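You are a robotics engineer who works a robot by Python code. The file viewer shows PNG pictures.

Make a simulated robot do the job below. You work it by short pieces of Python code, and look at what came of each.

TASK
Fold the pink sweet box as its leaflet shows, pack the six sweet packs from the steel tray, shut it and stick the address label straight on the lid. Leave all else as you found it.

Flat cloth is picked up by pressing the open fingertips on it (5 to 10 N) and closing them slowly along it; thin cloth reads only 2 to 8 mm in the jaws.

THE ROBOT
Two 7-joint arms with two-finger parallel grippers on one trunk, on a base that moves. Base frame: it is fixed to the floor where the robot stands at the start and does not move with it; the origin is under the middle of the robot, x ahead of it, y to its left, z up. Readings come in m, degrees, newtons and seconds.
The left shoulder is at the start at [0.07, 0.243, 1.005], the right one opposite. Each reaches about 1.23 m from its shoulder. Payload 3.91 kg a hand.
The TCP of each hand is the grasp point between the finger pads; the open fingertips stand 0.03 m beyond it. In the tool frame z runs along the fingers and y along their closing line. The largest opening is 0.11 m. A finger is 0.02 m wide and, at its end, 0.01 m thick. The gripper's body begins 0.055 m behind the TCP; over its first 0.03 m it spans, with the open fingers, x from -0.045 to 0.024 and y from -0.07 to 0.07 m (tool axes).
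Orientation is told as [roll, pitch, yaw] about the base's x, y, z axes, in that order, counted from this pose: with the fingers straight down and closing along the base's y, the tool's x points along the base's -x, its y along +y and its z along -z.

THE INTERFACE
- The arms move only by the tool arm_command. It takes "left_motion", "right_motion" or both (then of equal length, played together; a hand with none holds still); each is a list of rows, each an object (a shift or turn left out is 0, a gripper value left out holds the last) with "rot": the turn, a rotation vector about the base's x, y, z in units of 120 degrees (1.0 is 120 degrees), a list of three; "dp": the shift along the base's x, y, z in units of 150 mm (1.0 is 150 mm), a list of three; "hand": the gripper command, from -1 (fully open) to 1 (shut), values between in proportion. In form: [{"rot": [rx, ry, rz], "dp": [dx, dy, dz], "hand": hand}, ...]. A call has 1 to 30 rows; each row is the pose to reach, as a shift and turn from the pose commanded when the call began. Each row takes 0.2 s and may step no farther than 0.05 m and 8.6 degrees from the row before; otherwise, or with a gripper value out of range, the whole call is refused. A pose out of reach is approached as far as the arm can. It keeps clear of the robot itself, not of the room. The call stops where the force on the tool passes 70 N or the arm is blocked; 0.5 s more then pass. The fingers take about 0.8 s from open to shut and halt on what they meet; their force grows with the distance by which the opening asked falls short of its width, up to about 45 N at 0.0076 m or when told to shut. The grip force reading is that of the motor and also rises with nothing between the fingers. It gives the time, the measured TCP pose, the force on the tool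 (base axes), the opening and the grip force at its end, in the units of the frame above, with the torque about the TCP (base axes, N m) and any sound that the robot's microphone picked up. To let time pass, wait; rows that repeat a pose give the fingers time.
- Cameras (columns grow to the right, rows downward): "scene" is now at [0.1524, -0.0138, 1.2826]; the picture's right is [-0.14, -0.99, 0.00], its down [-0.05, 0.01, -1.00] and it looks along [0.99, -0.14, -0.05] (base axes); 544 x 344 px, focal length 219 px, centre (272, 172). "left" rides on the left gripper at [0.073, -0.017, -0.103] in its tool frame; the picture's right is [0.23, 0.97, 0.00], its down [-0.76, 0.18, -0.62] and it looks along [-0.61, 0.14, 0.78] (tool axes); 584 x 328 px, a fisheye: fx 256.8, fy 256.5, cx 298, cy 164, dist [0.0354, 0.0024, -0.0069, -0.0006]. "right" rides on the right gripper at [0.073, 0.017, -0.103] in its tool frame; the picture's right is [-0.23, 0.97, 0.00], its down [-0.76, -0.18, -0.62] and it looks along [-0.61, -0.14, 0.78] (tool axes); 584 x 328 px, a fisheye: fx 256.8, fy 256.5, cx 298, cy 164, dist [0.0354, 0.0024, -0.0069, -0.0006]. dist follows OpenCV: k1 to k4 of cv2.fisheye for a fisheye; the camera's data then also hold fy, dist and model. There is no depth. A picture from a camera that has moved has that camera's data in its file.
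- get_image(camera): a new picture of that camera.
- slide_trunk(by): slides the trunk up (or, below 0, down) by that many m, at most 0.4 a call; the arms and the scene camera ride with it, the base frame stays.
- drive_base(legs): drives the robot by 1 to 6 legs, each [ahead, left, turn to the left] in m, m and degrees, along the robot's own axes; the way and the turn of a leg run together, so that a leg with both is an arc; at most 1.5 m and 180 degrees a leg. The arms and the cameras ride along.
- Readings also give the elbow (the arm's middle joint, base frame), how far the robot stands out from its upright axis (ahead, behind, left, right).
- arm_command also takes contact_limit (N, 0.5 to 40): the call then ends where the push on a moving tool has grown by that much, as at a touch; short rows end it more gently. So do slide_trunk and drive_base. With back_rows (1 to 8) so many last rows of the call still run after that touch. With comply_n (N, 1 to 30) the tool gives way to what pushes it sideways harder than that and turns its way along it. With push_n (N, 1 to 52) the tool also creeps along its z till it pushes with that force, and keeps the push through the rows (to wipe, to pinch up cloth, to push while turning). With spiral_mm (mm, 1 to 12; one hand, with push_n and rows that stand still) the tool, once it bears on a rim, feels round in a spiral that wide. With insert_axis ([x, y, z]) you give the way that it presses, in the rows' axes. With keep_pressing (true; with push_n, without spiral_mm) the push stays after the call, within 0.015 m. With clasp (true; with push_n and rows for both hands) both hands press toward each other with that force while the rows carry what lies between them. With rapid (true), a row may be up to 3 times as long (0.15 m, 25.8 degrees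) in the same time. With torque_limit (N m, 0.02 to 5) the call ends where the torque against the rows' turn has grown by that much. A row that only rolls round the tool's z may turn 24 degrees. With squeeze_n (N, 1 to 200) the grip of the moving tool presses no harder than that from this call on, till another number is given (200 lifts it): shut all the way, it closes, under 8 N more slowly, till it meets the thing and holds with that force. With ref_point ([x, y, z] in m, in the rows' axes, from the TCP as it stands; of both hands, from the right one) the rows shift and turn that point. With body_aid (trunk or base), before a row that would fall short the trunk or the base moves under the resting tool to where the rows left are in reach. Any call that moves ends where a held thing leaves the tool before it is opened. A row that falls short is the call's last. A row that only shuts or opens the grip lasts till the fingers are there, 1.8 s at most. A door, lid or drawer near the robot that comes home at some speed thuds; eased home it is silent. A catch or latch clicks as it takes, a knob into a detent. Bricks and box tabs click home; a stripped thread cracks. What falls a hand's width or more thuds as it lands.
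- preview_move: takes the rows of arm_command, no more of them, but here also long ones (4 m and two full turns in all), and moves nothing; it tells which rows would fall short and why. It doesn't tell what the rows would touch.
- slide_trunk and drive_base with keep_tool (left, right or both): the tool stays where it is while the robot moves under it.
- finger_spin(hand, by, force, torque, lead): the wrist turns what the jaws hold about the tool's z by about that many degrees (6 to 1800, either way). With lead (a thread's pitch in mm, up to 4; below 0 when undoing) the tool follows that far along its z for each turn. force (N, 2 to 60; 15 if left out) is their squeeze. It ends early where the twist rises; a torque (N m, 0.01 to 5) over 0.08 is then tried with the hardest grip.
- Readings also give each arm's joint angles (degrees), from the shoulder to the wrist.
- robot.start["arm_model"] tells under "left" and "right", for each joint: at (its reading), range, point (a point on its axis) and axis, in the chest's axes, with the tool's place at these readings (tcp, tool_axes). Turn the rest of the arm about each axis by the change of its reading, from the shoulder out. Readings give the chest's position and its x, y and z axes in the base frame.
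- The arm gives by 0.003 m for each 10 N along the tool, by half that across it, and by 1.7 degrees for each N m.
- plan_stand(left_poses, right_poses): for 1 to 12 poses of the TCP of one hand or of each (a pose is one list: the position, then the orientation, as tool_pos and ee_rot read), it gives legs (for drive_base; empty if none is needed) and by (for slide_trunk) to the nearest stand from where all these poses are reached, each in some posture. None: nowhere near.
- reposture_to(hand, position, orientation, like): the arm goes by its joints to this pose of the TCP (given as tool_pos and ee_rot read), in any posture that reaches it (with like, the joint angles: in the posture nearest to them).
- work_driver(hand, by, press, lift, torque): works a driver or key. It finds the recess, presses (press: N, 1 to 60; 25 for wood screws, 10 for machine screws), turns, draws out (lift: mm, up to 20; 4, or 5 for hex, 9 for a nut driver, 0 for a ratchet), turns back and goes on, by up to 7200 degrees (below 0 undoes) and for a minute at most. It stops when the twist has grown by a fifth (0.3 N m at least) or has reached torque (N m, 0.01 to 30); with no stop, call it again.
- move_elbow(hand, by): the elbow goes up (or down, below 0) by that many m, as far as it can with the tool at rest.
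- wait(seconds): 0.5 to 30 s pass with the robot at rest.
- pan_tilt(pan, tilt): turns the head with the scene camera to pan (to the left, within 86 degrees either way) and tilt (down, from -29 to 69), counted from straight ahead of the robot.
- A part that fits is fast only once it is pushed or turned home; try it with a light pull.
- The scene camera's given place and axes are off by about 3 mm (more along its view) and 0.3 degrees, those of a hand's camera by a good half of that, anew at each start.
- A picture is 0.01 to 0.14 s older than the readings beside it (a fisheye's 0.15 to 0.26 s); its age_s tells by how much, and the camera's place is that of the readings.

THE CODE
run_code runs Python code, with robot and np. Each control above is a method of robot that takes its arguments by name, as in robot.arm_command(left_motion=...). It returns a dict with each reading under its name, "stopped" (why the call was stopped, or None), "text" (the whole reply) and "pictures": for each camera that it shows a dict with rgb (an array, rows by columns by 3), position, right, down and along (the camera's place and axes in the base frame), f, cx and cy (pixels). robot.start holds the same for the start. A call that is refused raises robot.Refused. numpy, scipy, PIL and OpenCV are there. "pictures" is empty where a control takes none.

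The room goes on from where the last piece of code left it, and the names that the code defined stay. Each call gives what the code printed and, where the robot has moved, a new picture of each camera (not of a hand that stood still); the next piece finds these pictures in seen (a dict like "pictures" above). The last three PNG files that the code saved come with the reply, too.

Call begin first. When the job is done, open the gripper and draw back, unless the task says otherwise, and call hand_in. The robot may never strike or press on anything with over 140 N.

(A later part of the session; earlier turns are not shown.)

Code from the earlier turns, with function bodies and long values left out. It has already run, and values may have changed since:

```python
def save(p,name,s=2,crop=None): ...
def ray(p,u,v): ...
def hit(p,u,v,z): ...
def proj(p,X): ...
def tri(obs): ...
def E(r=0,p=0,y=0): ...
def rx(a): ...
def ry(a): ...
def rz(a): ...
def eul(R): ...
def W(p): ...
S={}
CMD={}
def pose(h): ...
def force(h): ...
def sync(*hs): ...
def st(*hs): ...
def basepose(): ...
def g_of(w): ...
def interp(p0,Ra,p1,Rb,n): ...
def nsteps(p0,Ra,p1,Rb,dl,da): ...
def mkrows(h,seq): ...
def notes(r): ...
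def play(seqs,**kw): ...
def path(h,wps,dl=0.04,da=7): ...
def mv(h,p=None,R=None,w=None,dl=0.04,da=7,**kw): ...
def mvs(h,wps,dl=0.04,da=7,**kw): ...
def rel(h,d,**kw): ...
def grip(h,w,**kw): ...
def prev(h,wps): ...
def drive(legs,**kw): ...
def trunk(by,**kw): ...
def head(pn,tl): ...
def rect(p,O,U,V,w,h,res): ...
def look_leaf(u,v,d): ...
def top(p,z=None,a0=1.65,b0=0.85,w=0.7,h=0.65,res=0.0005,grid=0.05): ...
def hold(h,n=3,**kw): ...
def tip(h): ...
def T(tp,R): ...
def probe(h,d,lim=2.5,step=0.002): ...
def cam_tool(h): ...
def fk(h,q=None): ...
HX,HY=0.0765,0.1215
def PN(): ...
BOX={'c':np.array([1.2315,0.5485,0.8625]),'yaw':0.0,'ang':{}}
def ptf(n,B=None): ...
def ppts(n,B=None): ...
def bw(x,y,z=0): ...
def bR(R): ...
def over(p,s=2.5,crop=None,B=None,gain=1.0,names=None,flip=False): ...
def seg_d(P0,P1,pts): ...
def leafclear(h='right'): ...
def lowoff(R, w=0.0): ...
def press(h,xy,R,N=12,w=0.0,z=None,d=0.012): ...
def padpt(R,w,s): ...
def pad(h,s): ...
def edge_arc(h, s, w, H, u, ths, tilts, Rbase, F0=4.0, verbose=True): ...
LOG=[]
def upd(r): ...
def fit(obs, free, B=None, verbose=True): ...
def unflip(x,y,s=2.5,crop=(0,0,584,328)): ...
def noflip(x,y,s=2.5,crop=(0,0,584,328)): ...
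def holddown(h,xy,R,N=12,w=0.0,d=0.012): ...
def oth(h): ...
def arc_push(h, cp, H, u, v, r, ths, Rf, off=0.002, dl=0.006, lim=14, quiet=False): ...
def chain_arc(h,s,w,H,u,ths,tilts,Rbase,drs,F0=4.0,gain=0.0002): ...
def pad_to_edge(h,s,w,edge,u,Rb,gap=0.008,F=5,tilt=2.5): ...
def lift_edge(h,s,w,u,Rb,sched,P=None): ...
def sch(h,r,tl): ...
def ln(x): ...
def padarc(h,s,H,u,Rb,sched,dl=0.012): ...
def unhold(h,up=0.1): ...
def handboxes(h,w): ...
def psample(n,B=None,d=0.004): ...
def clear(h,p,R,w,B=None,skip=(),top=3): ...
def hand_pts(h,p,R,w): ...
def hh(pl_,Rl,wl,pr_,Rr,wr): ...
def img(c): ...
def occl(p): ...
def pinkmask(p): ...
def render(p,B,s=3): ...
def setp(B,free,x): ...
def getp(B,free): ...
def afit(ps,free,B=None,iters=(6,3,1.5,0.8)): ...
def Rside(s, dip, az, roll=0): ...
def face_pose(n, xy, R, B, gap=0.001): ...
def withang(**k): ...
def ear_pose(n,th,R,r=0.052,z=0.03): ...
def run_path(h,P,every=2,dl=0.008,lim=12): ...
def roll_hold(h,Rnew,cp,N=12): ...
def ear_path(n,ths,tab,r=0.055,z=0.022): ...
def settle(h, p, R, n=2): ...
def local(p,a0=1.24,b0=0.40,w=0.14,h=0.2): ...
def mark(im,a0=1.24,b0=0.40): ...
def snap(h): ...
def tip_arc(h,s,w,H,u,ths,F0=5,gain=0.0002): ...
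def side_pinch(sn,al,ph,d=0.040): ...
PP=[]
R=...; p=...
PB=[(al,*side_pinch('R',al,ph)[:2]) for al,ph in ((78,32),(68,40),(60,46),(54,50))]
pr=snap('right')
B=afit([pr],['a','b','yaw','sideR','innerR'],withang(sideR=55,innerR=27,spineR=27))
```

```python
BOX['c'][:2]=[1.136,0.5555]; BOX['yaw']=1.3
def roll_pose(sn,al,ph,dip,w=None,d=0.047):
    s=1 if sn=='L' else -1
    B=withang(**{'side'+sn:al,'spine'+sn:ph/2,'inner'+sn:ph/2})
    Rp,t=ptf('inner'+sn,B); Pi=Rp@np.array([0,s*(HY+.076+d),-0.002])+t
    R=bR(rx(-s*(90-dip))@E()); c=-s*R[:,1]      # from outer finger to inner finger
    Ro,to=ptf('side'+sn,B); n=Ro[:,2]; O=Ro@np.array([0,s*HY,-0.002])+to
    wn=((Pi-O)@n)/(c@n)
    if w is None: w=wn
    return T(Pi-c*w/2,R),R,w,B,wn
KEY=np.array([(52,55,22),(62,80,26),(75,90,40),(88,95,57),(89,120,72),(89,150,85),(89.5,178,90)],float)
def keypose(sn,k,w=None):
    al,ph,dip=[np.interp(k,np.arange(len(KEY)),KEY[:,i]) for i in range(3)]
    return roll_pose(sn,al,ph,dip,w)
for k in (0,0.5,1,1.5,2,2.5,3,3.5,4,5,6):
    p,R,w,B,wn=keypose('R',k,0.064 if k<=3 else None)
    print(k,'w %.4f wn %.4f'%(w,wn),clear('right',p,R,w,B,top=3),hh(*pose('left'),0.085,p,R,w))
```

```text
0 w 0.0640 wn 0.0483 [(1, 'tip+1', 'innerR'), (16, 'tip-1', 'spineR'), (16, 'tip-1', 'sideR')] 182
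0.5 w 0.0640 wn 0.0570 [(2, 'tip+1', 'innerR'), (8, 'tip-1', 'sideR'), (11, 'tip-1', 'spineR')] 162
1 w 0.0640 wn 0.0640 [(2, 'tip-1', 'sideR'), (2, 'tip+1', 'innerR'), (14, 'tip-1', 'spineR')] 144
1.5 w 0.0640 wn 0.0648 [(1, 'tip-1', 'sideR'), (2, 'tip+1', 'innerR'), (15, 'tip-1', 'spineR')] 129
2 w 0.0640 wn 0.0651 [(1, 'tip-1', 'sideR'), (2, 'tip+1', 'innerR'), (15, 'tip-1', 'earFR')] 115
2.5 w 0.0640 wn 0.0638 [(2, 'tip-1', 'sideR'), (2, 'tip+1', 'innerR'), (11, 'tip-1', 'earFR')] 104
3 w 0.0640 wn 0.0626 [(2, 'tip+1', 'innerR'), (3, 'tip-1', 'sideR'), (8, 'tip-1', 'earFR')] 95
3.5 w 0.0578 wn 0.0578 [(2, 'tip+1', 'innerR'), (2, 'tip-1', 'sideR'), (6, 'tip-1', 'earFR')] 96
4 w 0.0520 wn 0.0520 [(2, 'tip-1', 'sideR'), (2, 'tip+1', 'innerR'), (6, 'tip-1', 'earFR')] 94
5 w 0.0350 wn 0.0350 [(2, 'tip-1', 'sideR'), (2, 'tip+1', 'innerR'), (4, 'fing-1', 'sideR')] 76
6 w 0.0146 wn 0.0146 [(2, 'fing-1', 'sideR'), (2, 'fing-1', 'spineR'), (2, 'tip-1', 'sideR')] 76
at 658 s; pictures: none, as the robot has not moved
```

```python
p,R,w,B,_=keypose('R',0,0.064)
mvs('right',[(bw(-0.10,-0.25,0.15),bR(rx(35)@E(0,-10,0)),0.064),(p-R[:,2]*0.05,R)])
print(leafclear()); print(settle('right',p-R[:,2]*0.012,R),leafclear())
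PK=[(k,*keypose('R',k,0.064)[:2]) for k in np.arange(0,3.01,0.25)]
ok=run_path('right',PK,every=3,dl=0.005,lim=14)
B=keypose('R',3)[3]
pr=snap('right'); save(over(pr,flip=True,gain=1.8,s=3.2,crop=(140,0,480,220),B=B),'a.png',1)
```

```text
0.131
[ 0.8  0.5 -3.6] 0.134
0.5 err [-0.6 -1.2  2.9] F [ 0.5 -0.5  0.6] [-1.3  0.9 16.5]
1.25 err [ 0.2 -0.1  1.2] F [0.2 0.  0.5] [-1.4  0.3 16.6]
2.0 err [-1.6  0.2  3.2] F [-1.1 -1.5  1.1] [-1.3  0.2 15.3]
2.75 err [-0.4 -0.3  2.6] F [ 0.4 -0.7  1.8] [-1.9  0.4 15.8]
3.0 err [1.2 0.2 2.4] F [-0.4  0.3  1. ] [-1.9 -0.  16.2]
at 675 s; pictures: scene, right, a.png
```

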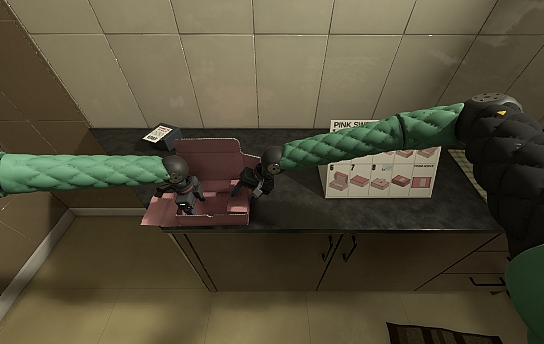

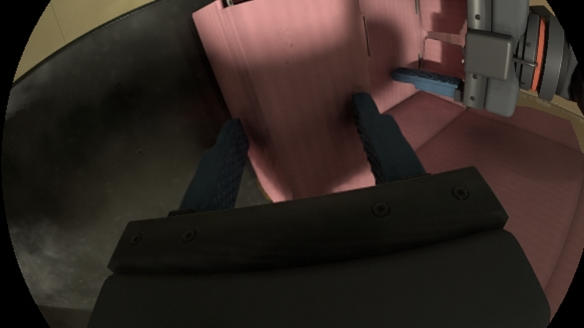

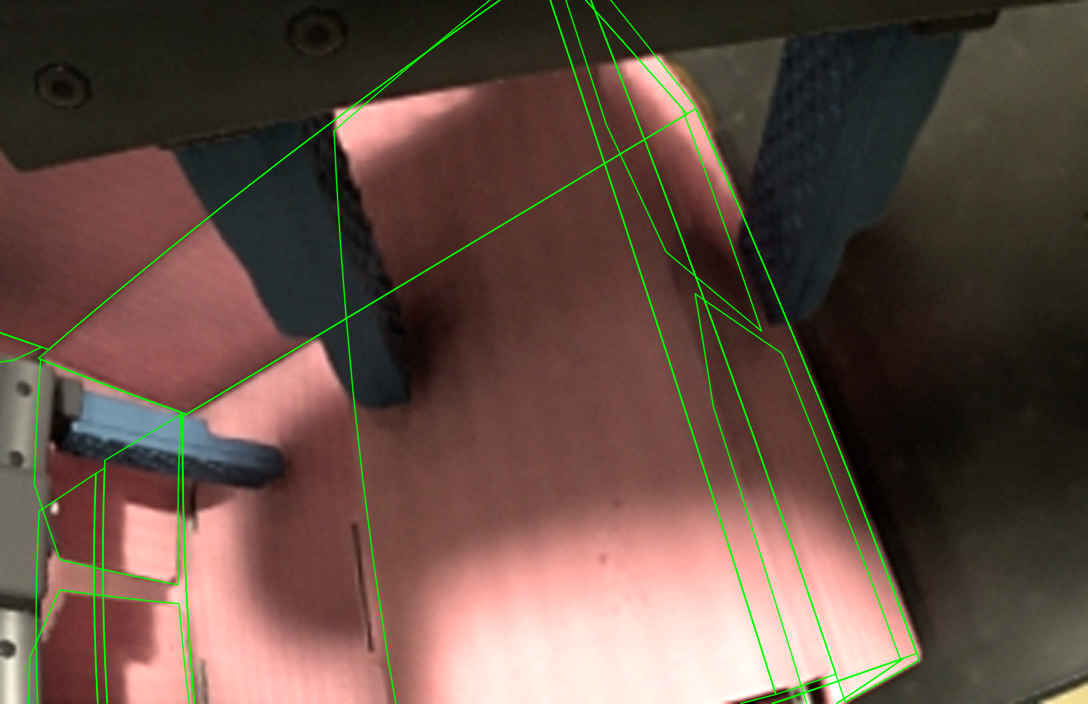

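```python
def roll_steps(sn,ks,lim=14):
    h='left' if sn=='L' else 'right'
    for k in ks:
        p,R,w,B,_=keypose(sn,k)
        res=mv(h,p,R,w=w,dl=0.004,da=4); hold(h,3)
        print(k,'w %.4f/%.4f g %.1f'%(w,S[h+'_width'],S[h+'_grip_force']),'err',np.round((pose(h)[0]-p)*1000,1),np.round(force(h),1),np.round(force(oth(h)),1))
        if res['stopped'] or np.linalg.norm(force(h))>lim or S[h+'_grip_force']>20: print('HALT'); break
    return B
B=roll_steps('R',[3.35,3.7,4.0,4.25,4.5,4.75,5.0,5.25,5.5])
pr=snap('right'); save(over(pr,flip=True,gain=1.8,s=3.2,crop=(140,0,480,220),B=B),'a.png',1)
```

```text
3.35 w 0.0593/0.0592 g 0.0 err [-1.  -0.1  2.9] [-0.1 -0.2  0.6] [-1.3  1.5 15.4]
3.7 w 0.0556/0.0554 g 0.4 err [-0.5 -0.2  2.9] [0.5 0.1 1.5] [-1.   0.6 15.2]
4.0 w 0.0520/0.0525 g 0.1 err [-2.1 -1.1  3.9] [1.3 0.4 1. ] [-0.3  0.6 16.1]
4.25 w 0.0484/0.0487 g 0.7 err [ 0.2 -1.2  5.7] [1.  0.1 1.5] [-1.4  1.1 15.9]
4.5 w 0.0443/0.0445 g 1.1 err [-0.  -1.2  4.9] [0.3 0.4 2.4] [-0.6  0.7 16.4]
4.75 w 0.0398/0.0399 g 1.1 err [-1.  -0.2  4.6] [ 0.4 -0.6  1.3] [ 0.2  1.  15.8]
5.0 w 0.0350/0.0332 g 1.8 err [-1.4 -0.4  3.3] [ 0.3 -0.2  1.5] [ 0.1  1.4 16.4]
5.25 w 0.0303/0.0305 g 1.8 err [-1.  -0.1  3.5] [ 0.1 -0.4  2.7] [-0.2  0.7 16.2]
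5.5 w 0.0253/0.0254 g 1.0 err [-1.1  1.   4.4] [0.5 1.  2.8] [-0.5  0.4 15.6]
at 690 s; pictures: scene, right, a.png
```

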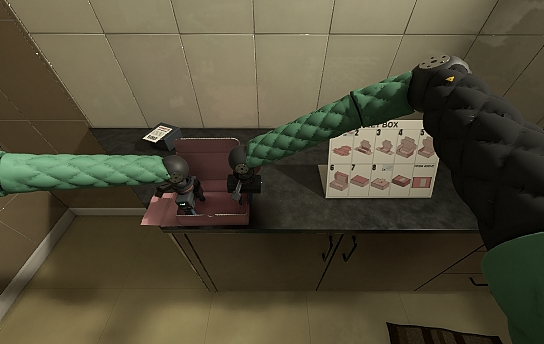

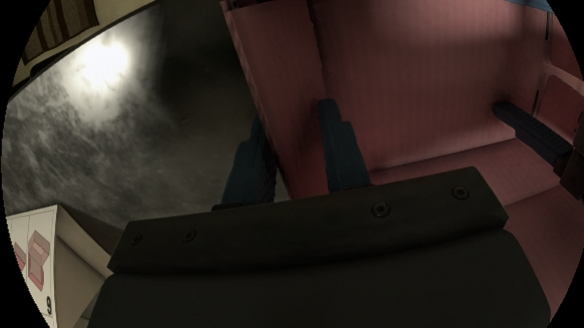

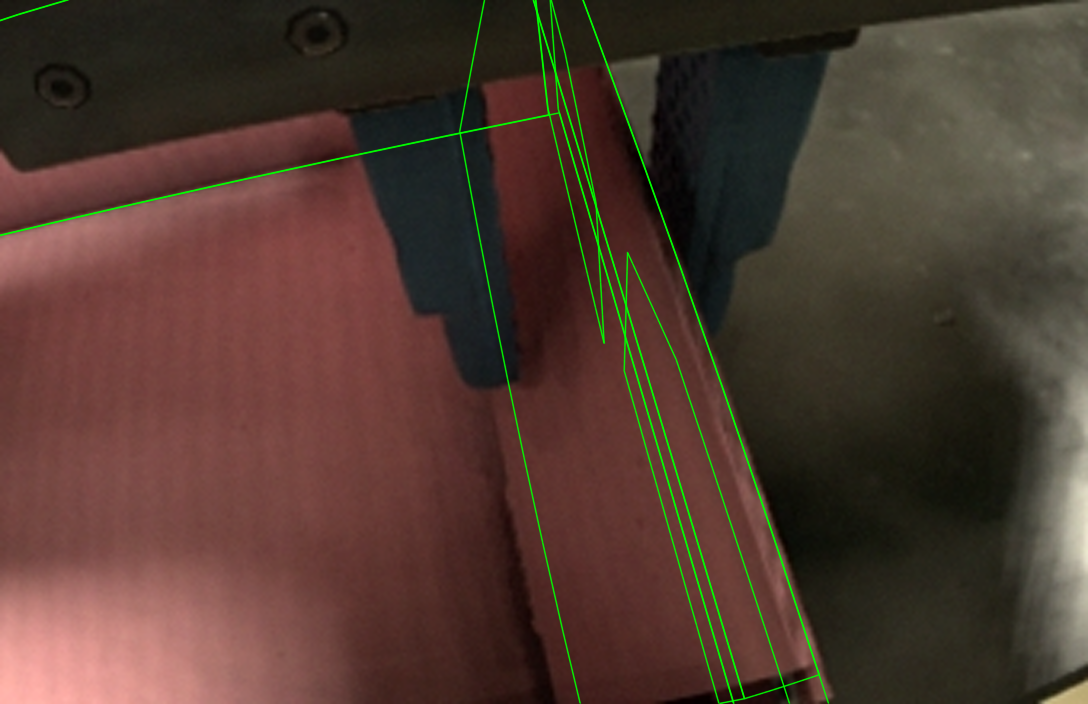

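```python
def squeeze_side(sn,ws):
    h='left' if sn=='L' else 'right'; s=1 if sn=='L' else -1
    R=bR(E())
    for w in ws:
        p=T(bw(0,s*(HY+0.0022-w/2),0.020),R)
        r=mv(h,p,R,w=w,dl=0.004,squeeze_n=22); r2=hold(h,3)
        print('w %.4f/%.4f g %.1f'%(w,S[h+'_width'],S[h+'_grip_force']),'err',np.round((pose(h)[0]-p)*1000,1),np.round(force(h),1),np.round(force(oth(h)),1))
        if np.linalg.norm(force(h))>15 or S[h+'_grip_force']>16: break
squeeze_side('R',[0.021,0.0175,0.014,0.0105,0.007])
B=withang(sideR=90,spineR=90,innerR=90)
pr=snap('right'); save(over(pr,flip=True,gain=2,s=3.2,crop=(140,0,480,220),B=B),'a.png',1)
```

```text
STOPPED stopped in row 2 (right hand): the held thing left the tool; the commanded pose is now the measured one
w 0.0210/0.0212 g 4.2 err [-1.   0.9  5.8] [-0.7  1.9 -1.6] [ 0.3  0.5 15.2]
STOPPED stopped in row 3 (right hand): the held thing left the tool; the commanded pose is now the measured one
w 0.0175/0.0179 g 2.9 err [ 0.2 -0.   3.4] [-1.5  1.5 -0.2] [-1.2  0.8 15.8]
w 0.0140/0.0145 g 3.6 err [-0.3  1.1  2.3] [-0.6  3.1  4.2] [ 1.1  0.8 16.2]
w 0.0105/0.0113 g 4.4 err [-1.5  2.1  1.8] [-0.5  3.3  2.4] [-0.1  0.3 15.7]
w 0.0070/0.0087 g 10.1 err [-0.5  2.3 -0.4] [0.5 8.2 0.1] [-0.6 -1.1 16. ]
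at 699 s; pictures: scene, right, a.png
```

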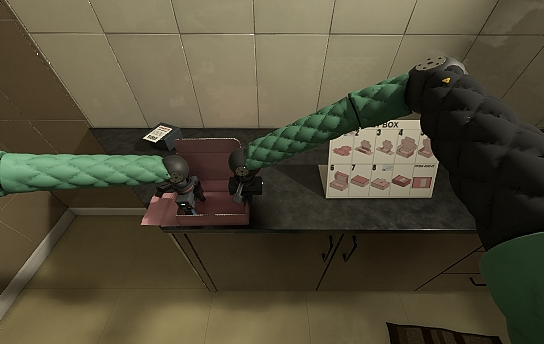

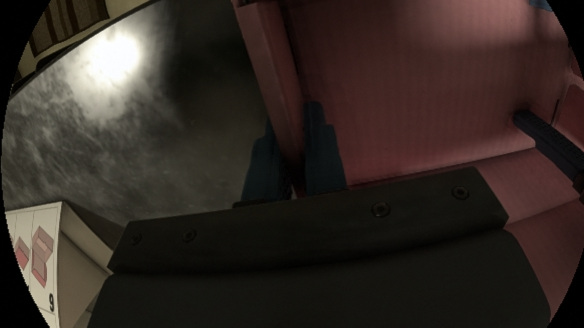

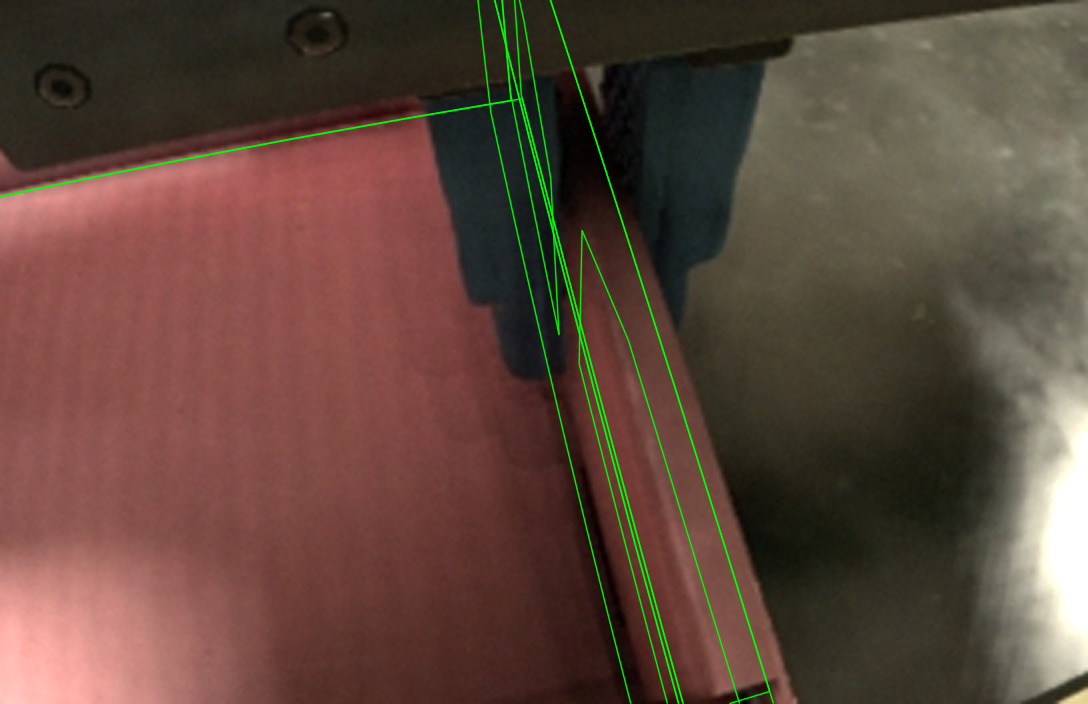

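```python
print(set(k for r in LOG for k in r)-set(LOG[0]))
for r in LOG:
    if any(x in r['text'].lower() for x in ('click','sound','thud','crack','heard','microphone')): print(r['clock'],[l for l in r['text'].split('\n') if any(x in l.lower() for x in ('click','sound','thud','crack','heard','microphone'))])
sync('right')
rel('right',(0,0.0015,0)); hold('right',2); st('right')
mv('right',CMD['right'][0]+[0,0.003,0],w=0.022,squeeze_n=200); hold('right',4); st('right')
pr=snap('right'); save(over(pr,flip=True,gain=2.2,s=5,crop=(200,0,400,160),B=B,names=[]),'a.png',1)
```

```text
{'stopped in row 7 (right hand)', 'stopped in row 8 (right hand)', 'right_mean force', 'left_still pressing with', "left joints allow a turn about the tool's z of", 'stopped in row 2 (right hand)', 'stopped in row 3 (right hand)', 'stopped in row 8 (left hand)', 'stopped in row 9 (left hand)', 'left hand out of reach, approached as far as the arm can', 'left_mean force', 'stopped in row 6 (left hand)', 'right_still pressing with'}
right p [1.1382 0.4376 0.9112] rpy [-0.2 -0.2  1.5] F [-0.1  3.  -0.2] w 0.0088 g 10.2 q [92.1, 14.6, -119.8, 105.3, 83.0, -61.2, 90.7]
right p [1.1381 0.4404 0.9121] rpy [-0.2 -0.1  1.3] F [ 0.2  0.7 -1.1] w 0.0219 g 0.7 q [92.0, 14.3, -119.7, 105.1, 83.2, -61.4, 90.7]
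at 702 s; pictures: scene, right, a.png
```

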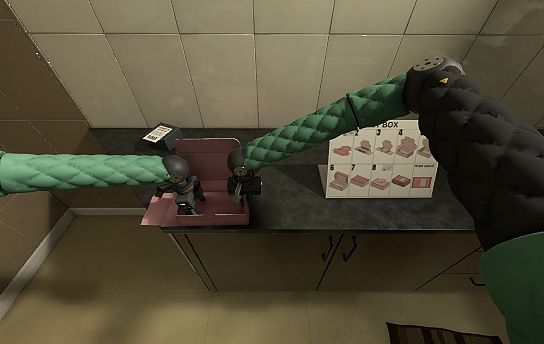

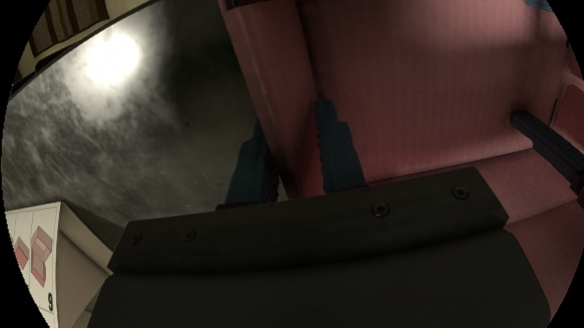

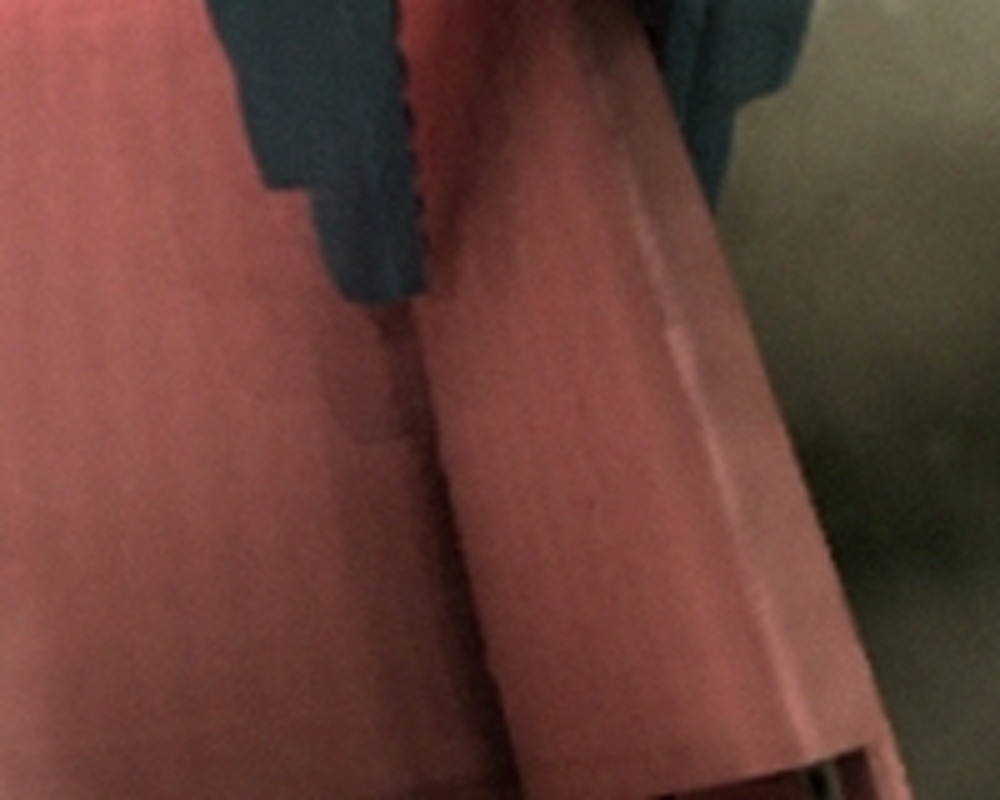

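```python
def notes(r):
    out=[]
    for l in r['text'].split('\n'):
        k=l.split(':')[0]
        if l.startswith('at ') or l.startswith('stopped in') or k in LOG[0] or 'mean force' in k or 'still pressing' in k or 'joints allow' in k: continue
        out.append(l)
    return ' | '.join(out)
R=bR(E())
mv('right',T(bw(0,-0.1215+0.0085,0.006),R),R,dl=0.003); hold('right',3); st('right')
mv('right',T(bw(0,-0.1215+0.006,0.006),R),R,w=0.015); hold('right',3); st('right')
mv('right',T(bw(0,-0.1215+0.005,0.006),R),R,w=0.0,squeeze_n=25); hold('right',4); st('right')
print(LOG[-2]['text'][-300:])
pr=snap('right'); save(over(pr,flip=True,gain=2.2,s=5,crop=(200,0,400,160),B=B,names=[]),'a.png',1)
```

```text
right p [1.1396 0.4395 0.8991] rpy [0.3 0.  1.5] F [1.5 1.6 0. ] w 0.0219 g 0.4 q [90.8, 14.4, -119.9, 104.3, 82.2, -60.6, 90.4]
right p [1.1389 0.4387 0.8985] rpy [ 0.3 -0.1  1.4] F [1.1 1.8 0. ] w 0.0153 g 1.0 q [90.8, 14.6, -119.9, 104.4, 82.2, -60.5, 90.3]
right p [1.1396 0.4369 0.8986] rpy [-0.1  0.1  1.3] F [-0.5  0.9  0.2] w 0.0085 g 27.4 q [90.8, 14.5, -120.0, 104.3, 82.3, -61.0, 90.4]
 up): [-0.796, 0.144]
robot x, y, heading: [0.6076, 0.0683, -28.4]
stands out: [0.71, 0.27, 0.785, 0.427]
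chest position: [0.6195, 0.0628, 1.3508]
chest axes: [[0.879, -0.4768, -0.0086], [0.4768, 0.879, -0.0029], [0.009, -0.0016, 1.0]]
head pan, tilt: [0.1, 45.1]
stops so far: 1, the hardest at 96 N
at 709 s; pictures: scene, right, a.png
```

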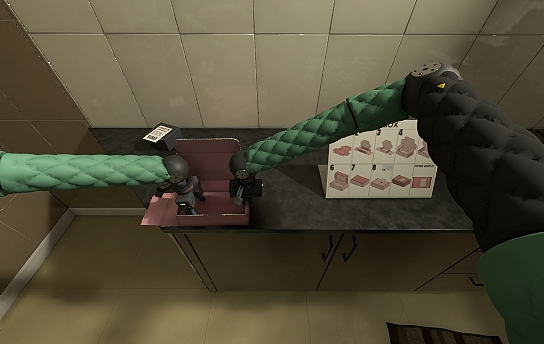

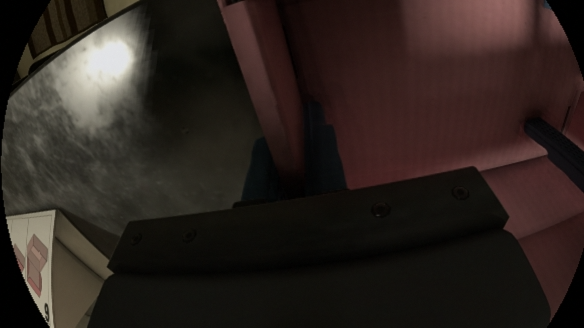

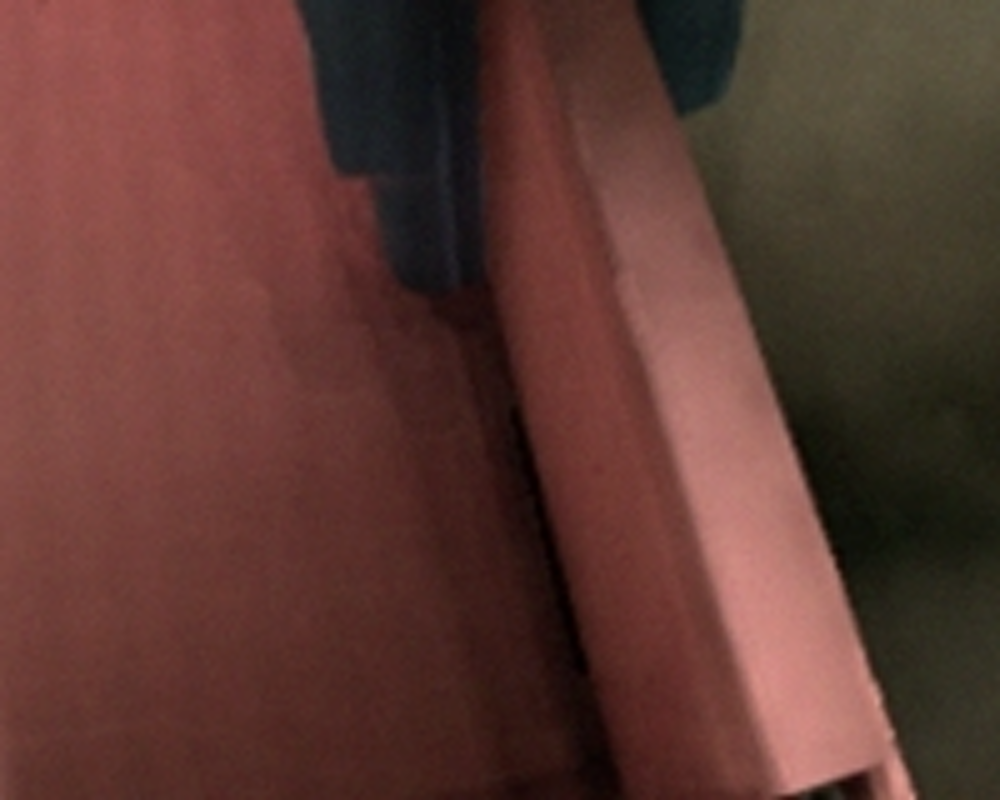

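```python
sync('right'); Yw=-0.1215+0.0025
print((rz(-BOX['yaw'])@(tip('right')-BOX['c'])))
Yw=(rz(-BOX['yaw'])@(tip('right')-BOX['c']))[1]
grip('right',0.014,squeeze_n=200); hold('right',2)
Rt=bR(E(0,-32,0))
pA=T(bw(0.03,Yw,0.026),Rt)
print(clear('right',pA,Rt,0.014,B,skip=[('tip','*'),('fing','*')]))
mvs('right',[(T(bw(0.005,Yw,0.024),R),R),(pA,Rt)],dl=0.006,da=3); hold('right',2); st('right')
grip('right',0.0095); hold('right',2); st('right')
r=rel('right',(0,0,-0.02),dl=0.002,contact_limit=8); hold('right',3)
print(rz(-BOX['yaw'])@(tip('right')-BOX['c']),force('right'))
pr=snap('right'); save(over(pr,flip=True,gain=2.2,s=3,crop=(150,0,450,200),B=B,names=[]),'a.png',1)
```

```text
[ 0.0009 -0.1187  0.0069]
[(16, 'body', 'sideR'), (16, 'body', 'spineR'), (16, 'body', 'innerR')]
right p [1.1511 0.4373 0.9141] rpy [  0.6 -32.    1.2] F [0.4 2.2 0.9] w 0.0139 g 1.1 q [94.4, 11.5, -126.5, 113.7, 43.7, -67.4, 120.0]
right p [1.1511 0.4374 0.9139] rpy [  0.6 -32.    1.2] F [1.  1.8 0.4] w 0.0102 g 3.2 q [94.3, 11.5, -126.5, 113.7, 43.7, -67.4, 120.0]
STOPPED stopped in row 6 (right hand): the force on the tool changed by as much as was asked; the commanded pose now lies on the row's line, as far along as the tool got
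[ 0.0288 -0.118   0.0183] [-0.6209  2.62    0.1   ]
at 719 s; pictures: scene, right, a.png
```

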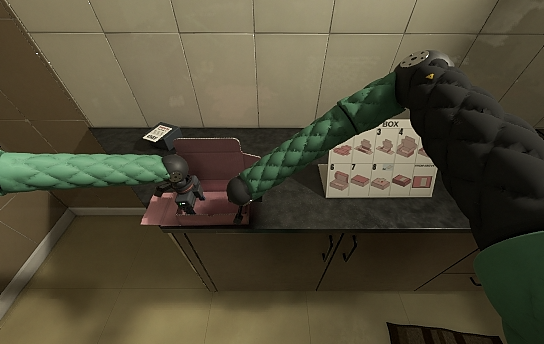

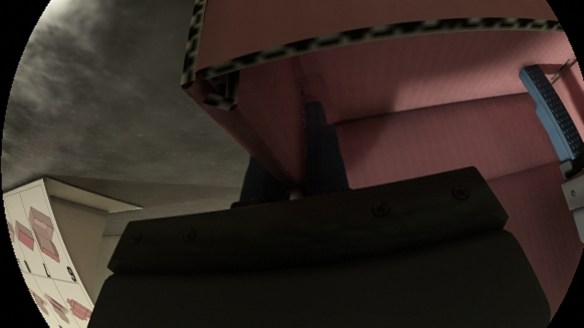

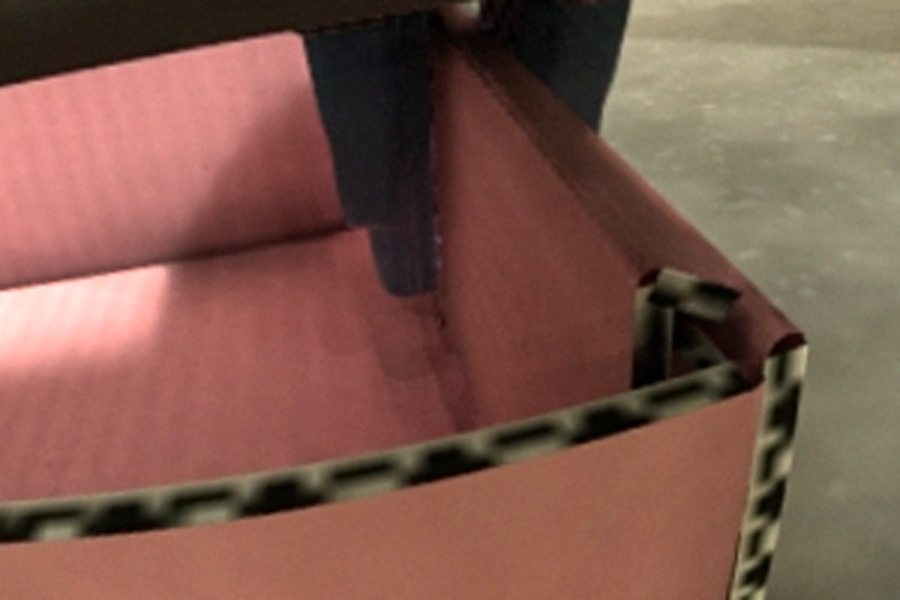

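```python
for i in range(12):
    rel('right',(0,0,-0.0012)); hold('right',3)
    print(i,rz(-BOX['yaw'])@(tip('right')-BOX['c']),np.round(force('right'),1),S['right_grip_force'],S['right_width'])
    if force('right')[2]>14: break
pr=snap('right'); save(over(pr,flip=True,gain=2.2,s=3,crop=(150,0,450,200),B=B,names=[]),'a.png',1)
```

```text
STOPPED stopped in row 2 (right hand): the held thing left the tool; the commanded pose is now the measured one
0 [ 0.0289 -0.1179  0.0181] [-0.9  1.5  0.8] 1.5 0.0097
1 [ 0.0289 -0.1179  0.0181] [0.  1.  1.2] 1.6 0.0097
2 [ 0.0303 -0.1195  0.0188] [-0.3  0.9  0.2] 1.9 0.0097
3 [ 0.0304 -0.1186  0.0179] [0.6 0.2 1.7] 1.3 0.0097
4 [ 0.0285 -0.1181  0.015 ] [0.9 1.4 2.1] 1.9 0.0097
5 [ 0.0285 -0.1181  0.015 ] [-0.9  1.2  0.8] 1.1 0.0097
6 [ 0.0299 -0.1178  0.0142] [0.8 0.7 3.1] 1.2 0.0097
7 [ 0.0283 -0.1178  0.0139] [0.4 0.1 5.4] 1.0 0.0097
8 [ 0.0279 -0.1191  0.0119] [0.8 3.  8.5] 1.7 0.0094
9 [ 0.0279 -0.119   0.0116] [-1.3  0.1  8.4] 1.1 0.0097
10 [ 0.0272 -0.1187  0.0109] [-1.9 -0.2 11.1] 1.2 0.0096
11 [ 0.0272 -0.1187  0.0106] [-0.3  0.1 11.3] 0.9 0.0096
at 733 s; pictures: scene, right, a.png
```

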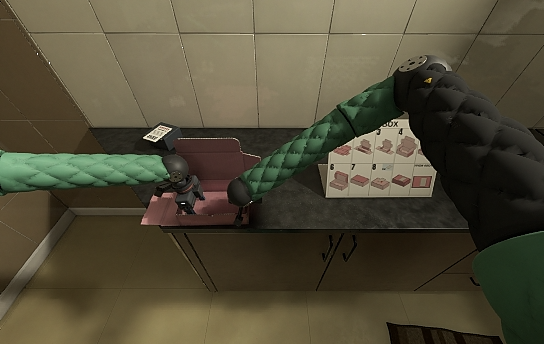

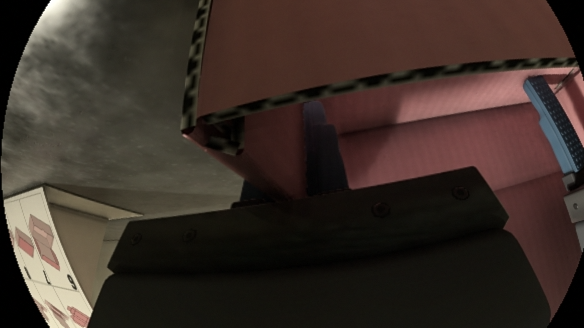

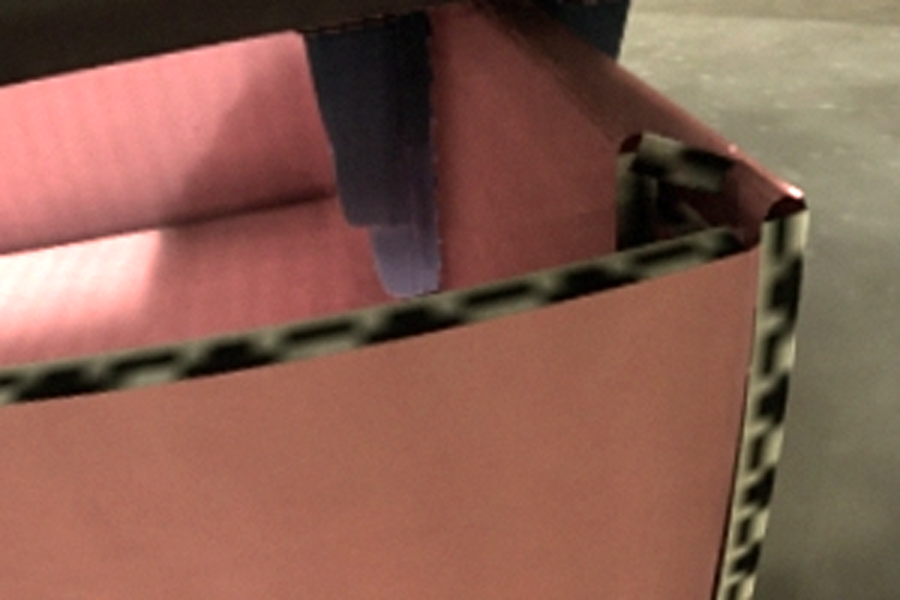

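```python
def tobox(X): return rz(-BOX['yaw'])@(np.array(X)-BOX['c'])
def hitX(p,uv,X):
    o=tobox(p['position']); d=rz(-BOX['yaw'])@ray(p,*uv); return o+d*(X-o[0])/d[0]
cr=(150,0,450,200)
print('cam',tobox(pr['position']))
for nm,xy,X in [('sp in',(640,152),-0.074),('sp out',(730,176),-0.074),('outer top',(785,212),-0.078),('outer low',(738,590),-0.078),('inner top',(632,160),-0.074),('inner low',(630,245),-0.074),('front top R',(735,240),-0.0775),('front top L',(10,385),-0.0775)]:
    print(nm,np.round(hitX(pr,unflip(*xy,3,cr),X)*1000,1))
```

```text
cam [-0.1037 -0.1018  0.0874]
sp in [ -74.  -114.4   72.2]
sp out [ -74.  -119.2   69.8]
outer top [ -78.  -119.9   69.6]
outer low [ -78.  -120.3   39.7]
inner top [ -74.  -114.    71.8]
inner low [ -74.  -113.8   67.3]
front top R [ -77.5 -117.5   68.5]
front top L [-77.5 -84.8  68.4]
at 733 s; pictures: none, as the robot has not moved
```

```python
for i in range(10):
    rel('right',(0,0,-0.0012)); hold('right',3)
    print(i,tobox(tip('right')),np.round(force('right'),1),S['right_grip_force'],S['right_width'])
    if force('right')[2]>24: break
pr=snap('right'); save(over(pr,flip=True,gain=2.2,s=3,crop=(150,0,450,200),B=B,names=[]),'a.png',1)
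```

```text
0 [ 0.0276 -0.1194  0.0099] [-3.5 -0.9 13.9] 1.6 0.0097
1 [ 0.0276 -0.1194  0.0096] [-3.2 -1.4 14.9] 1.3 0.0097
2 [ 0.0279 -0.1192  0.0083] [-2.8  1.6 16.9] 1.0 0.0097
>> heard: click, click
3 [ 0.0261 -0.1187  0.0078] [-3.8 -1.2 19.1] 1.7 0.0097
4 [ 0.0259 -0.1187  0.0075] [-4.7 -1.  20.9] 1.5 0.0098
5 [ 0.0259 -0.1187  0.0074] [-4.  -0.8 21. ] 2.1 0.0097
6 [ 0.0278 -0.1197  0.0067] [-4.5 -2.6 25.3] 2.1 0.0099
at 742 s; pictures: scene, right, a.png
```

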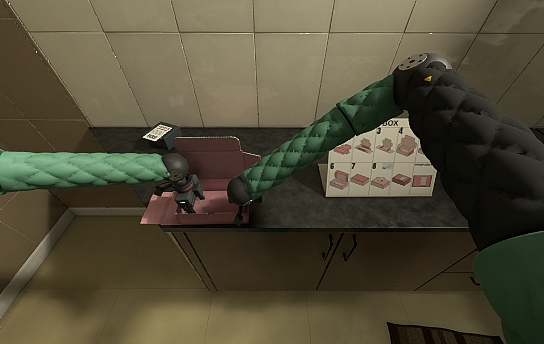

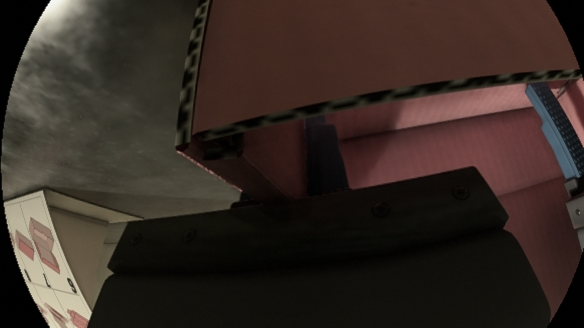

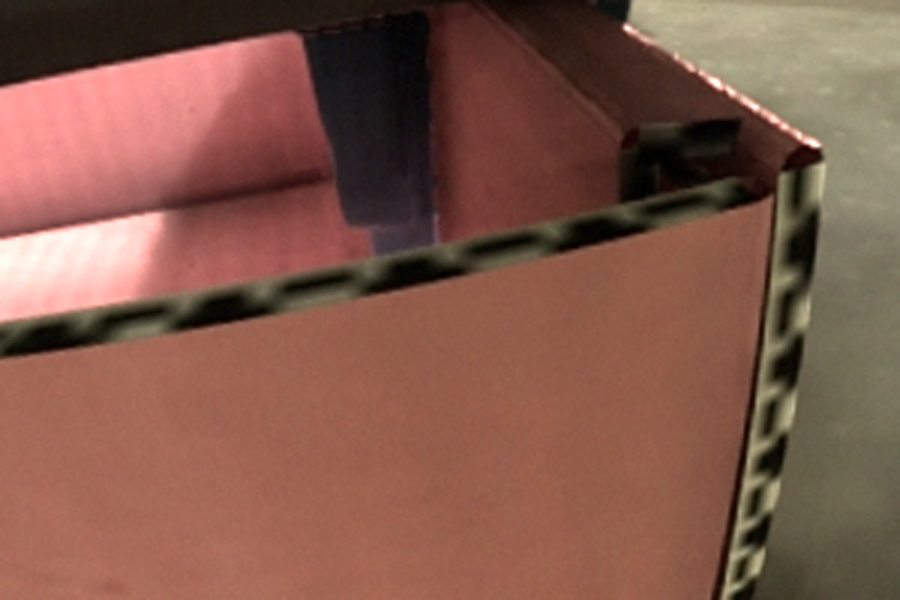

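```python
rel('right',(0,0,0.010),dl=0.003); sync('right'); grip('right',0.035); hold('right',2)
BOX['ang'].update(sideR=90,spineR=90,innerR=90,earFR=90,earBR=90,front=89,back=89)
mv('right',CMD['right'][0]+[-0.03,0,0.09],dl=0.015)
mv('right',bw(-0.12,-0.12,0.13),bR(E(0,-12,0)),w=0.11)
pr=snap('right')
B=afit([pr],['a','b','yaw'])
save(over(pr,flip=True,gain=1.5,s=3,crop=(200,0,560,220),B=B,names=['base','lid']),'a.png',1)
```

```text
{'a': 1137.5, 'b': 555.5, 'yaw': 2.0} sens [3.5 2.9 5.2]
at 749 s; pictures: scene, right, a.png
```

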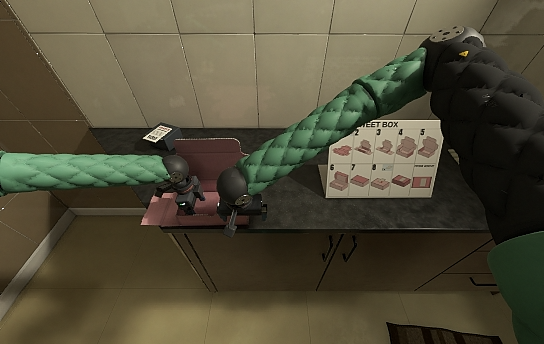

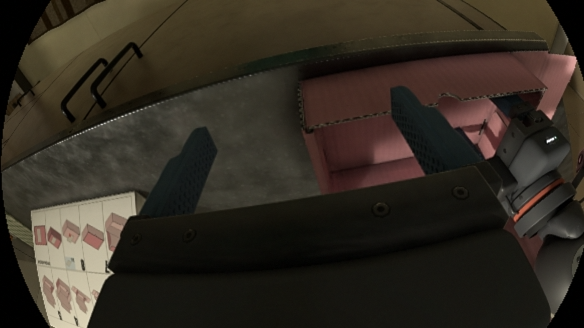

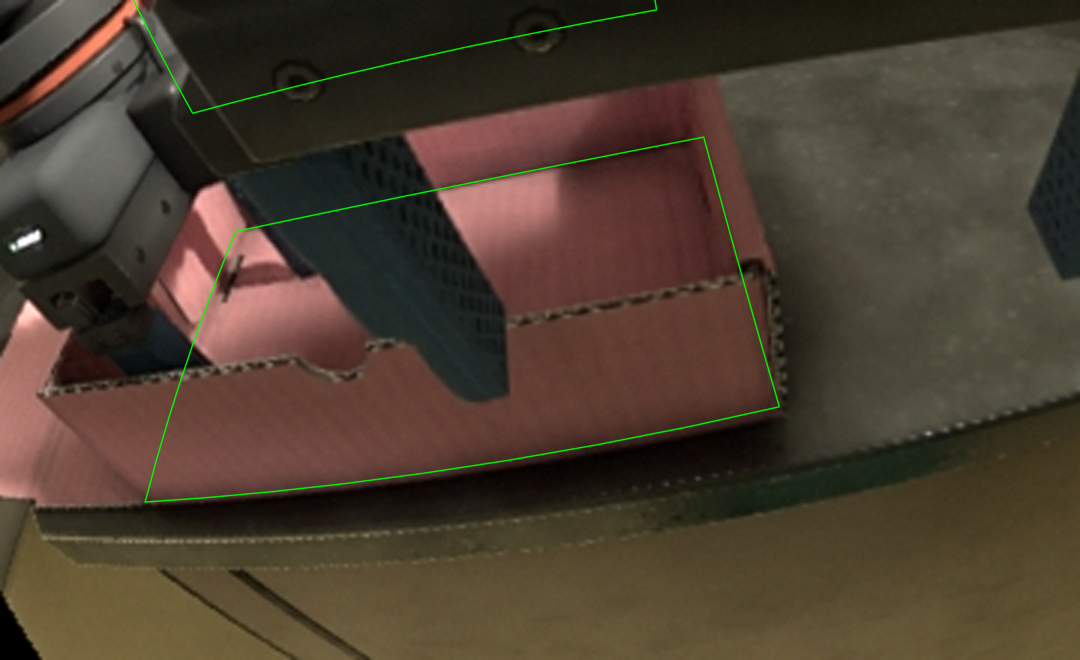

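```python
BOX['c'][:2]=[1.137,0.5555]; BOX['yaw']=1.6
mv('right',bw(-0.10,-0.22,0.16),bR(E(0,0,45)),w=0.085)
sync('left'); rel('left',(0,0,0.012),dl=0.004); rel('left',(-0.005,0.01,0.10))
uL=rz(BOX['yaw'])@np.array([0,1.,0]); Rb=bR(E()); RtL=bR(rx(-35)@E())
mv('left',bw(-0.06,0.28,0.12),RtL,w=0.11)
Rh=bR(rx(9)@E(0,0,90))
mv('right',T(bw(-0.012,-0.058,0.10),Rh),Rh)
print(clear('right',T(bw(-0.012,-0.058,0.002),Rh),Rh,0.085,skip=[('tip','base'),('tip','table'),('fing','base'),('fing','table')]))
holddown('right',bw(-0.012,-0.058),Rh,N=18,w=0.085)
pl=snap('left')
B=afit([pl],['a','b','yaw'])
save(over(pl,flip=True,gain=1.3,s=2.5,crop=(100,0,500,220),B=B),'a.png',1)
```

```text
[(9, 'fing+1', 'front'), (12, 'tip+1', 'front'), (12, 'body', 'front')]
STOPPED stopped in row 8 (right hand): the force on the tool changed by as much as was asked; the commanded pose now lies on the row's line, as far along as the tool got
held [1.1278 0.4998 0.865 ] low 0.8634 [-2.4 -2.5 16.9]
{'a': 1140.2, 'b': 552.6, 'yaw': 3.2} sens [4.4 3.2 8.8]
at 765 s; pictures: scene, right, left, a.png
```

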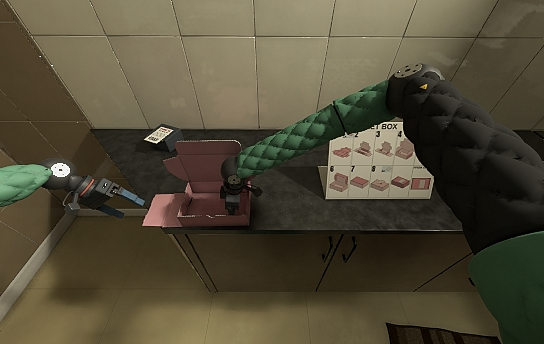

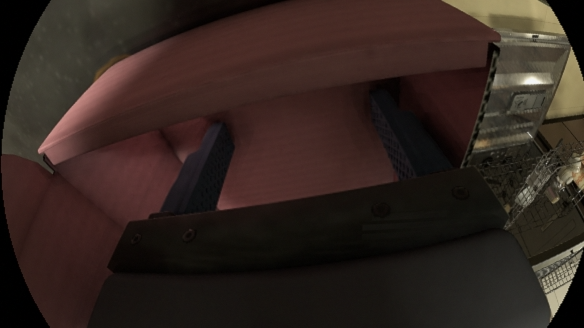

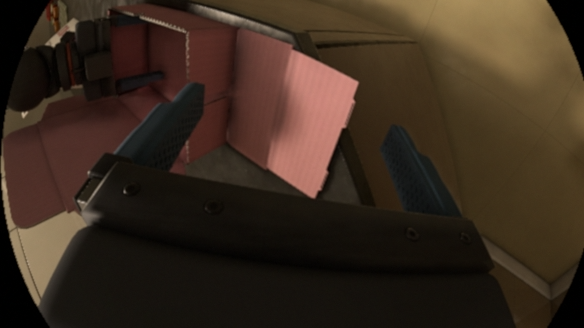

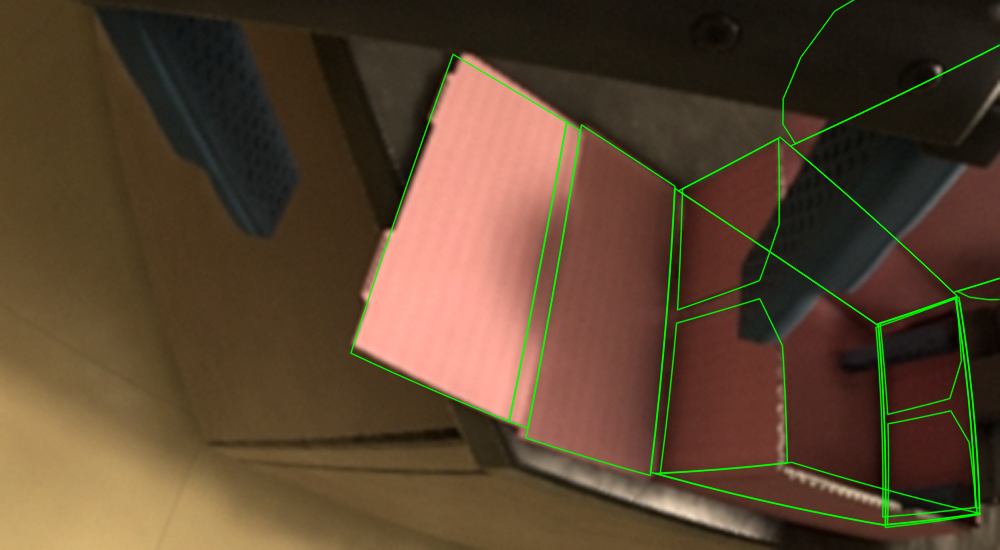

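```python
BOX['yaw']=2.0
for xy in ((345,40),(392,205),(478,415),(512,465)): print(np.round(tobox(hit(pl,*unflip(*xy,2.5,(100,0,500,220)),0.8607))*1000,1))
print(np.round(tobox(hit(pl,*unflip(355,345,2.5,(100,0,500,220)),0.8627))*1000,1))
Xf=-0.058
def padat(Y,z,R=RtL,w=0.11): return bw(Xf,Y,z)-padpt(R,w,1)
sync('left')
mv('left',padat(0.295,0.0),RtL); print(settle('left',padat(0.29,-0.016),RtL))
mv('left',padat(0.258,-0.016),dl=0.004,contact_limit=3); hold('left',2); print(tobox(pad('left',1)),force('left'))
pl=snap('left'); save(over(pl,flip=True,gain=1.5,s=3,crop=(200,0,500,200),names=['innerL']),'a.png',1)
```

```text
[ 42.7 311.1  -1. ]
[-14.7 266.1  -1. ]
[-76.8 208.3  -1. ]
[-90.5 188.9  -1. ]
[-71.2 262.    1. ]
[ 0.9 -0.2 -0.3]
[-0.0586  0.2575 -0.0162] [-0.4731 -0.5968 -0.3   ]
at 773 s; pictures: scene, left, a.png
```

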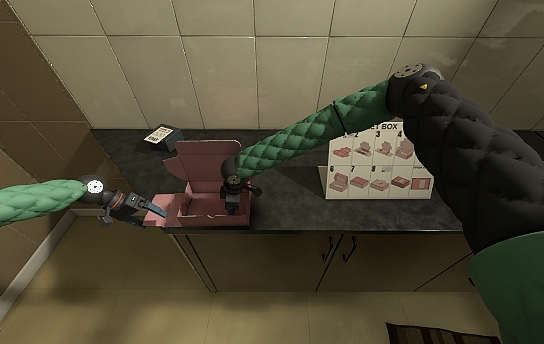

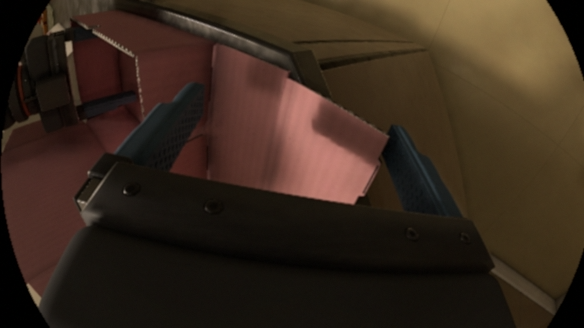

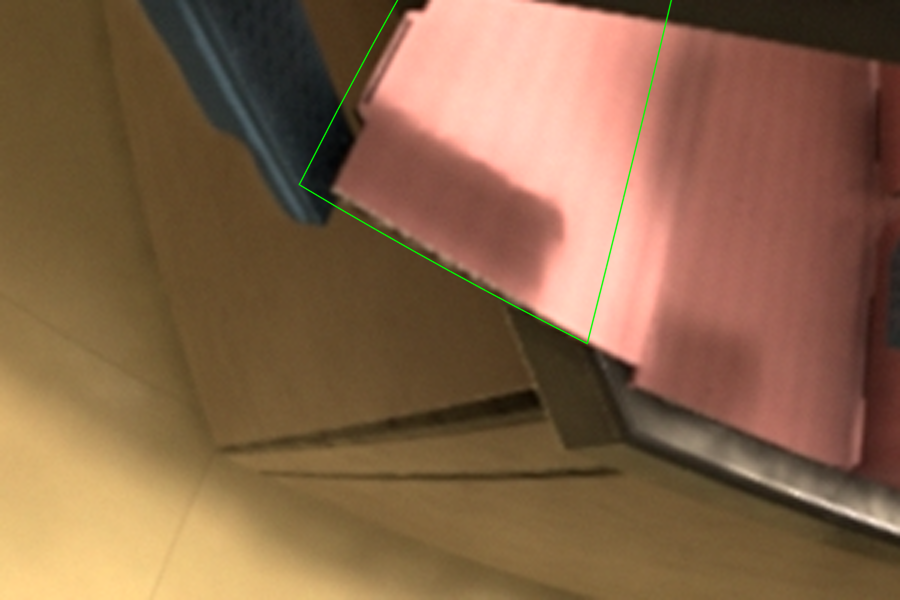

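```python
cr=(200,0,500,200)
B=fit([(pl,*unflip(335,190,3,cr),'innerL',(-.0715,HY+.145)),(pl,*unflip(636,386,3,cr),'sideL',(-.078,HY+.0715)),(pl,*unflip(855,468,3,cr),'base',(-HX,HY)),(pl,*unflip(872,100,3,cr),'base',(-.05,HY-.006),(.05,HY-.006))],['a','b'])
pr=img('right'); B2=afit([pr],['a','b','yaw'])
```

```text
{'a': 1138.0, 'b': 548.2} res [-0.1 -3.6  0.   1.6  2.9  2.7 -1.3]
{'a': 1140.7, 'b': 551.5, 'yaw': 1.5} sens [ 6.9  8.9 10.8]
at 773 s; pictures: none, as the robot has not moved
```

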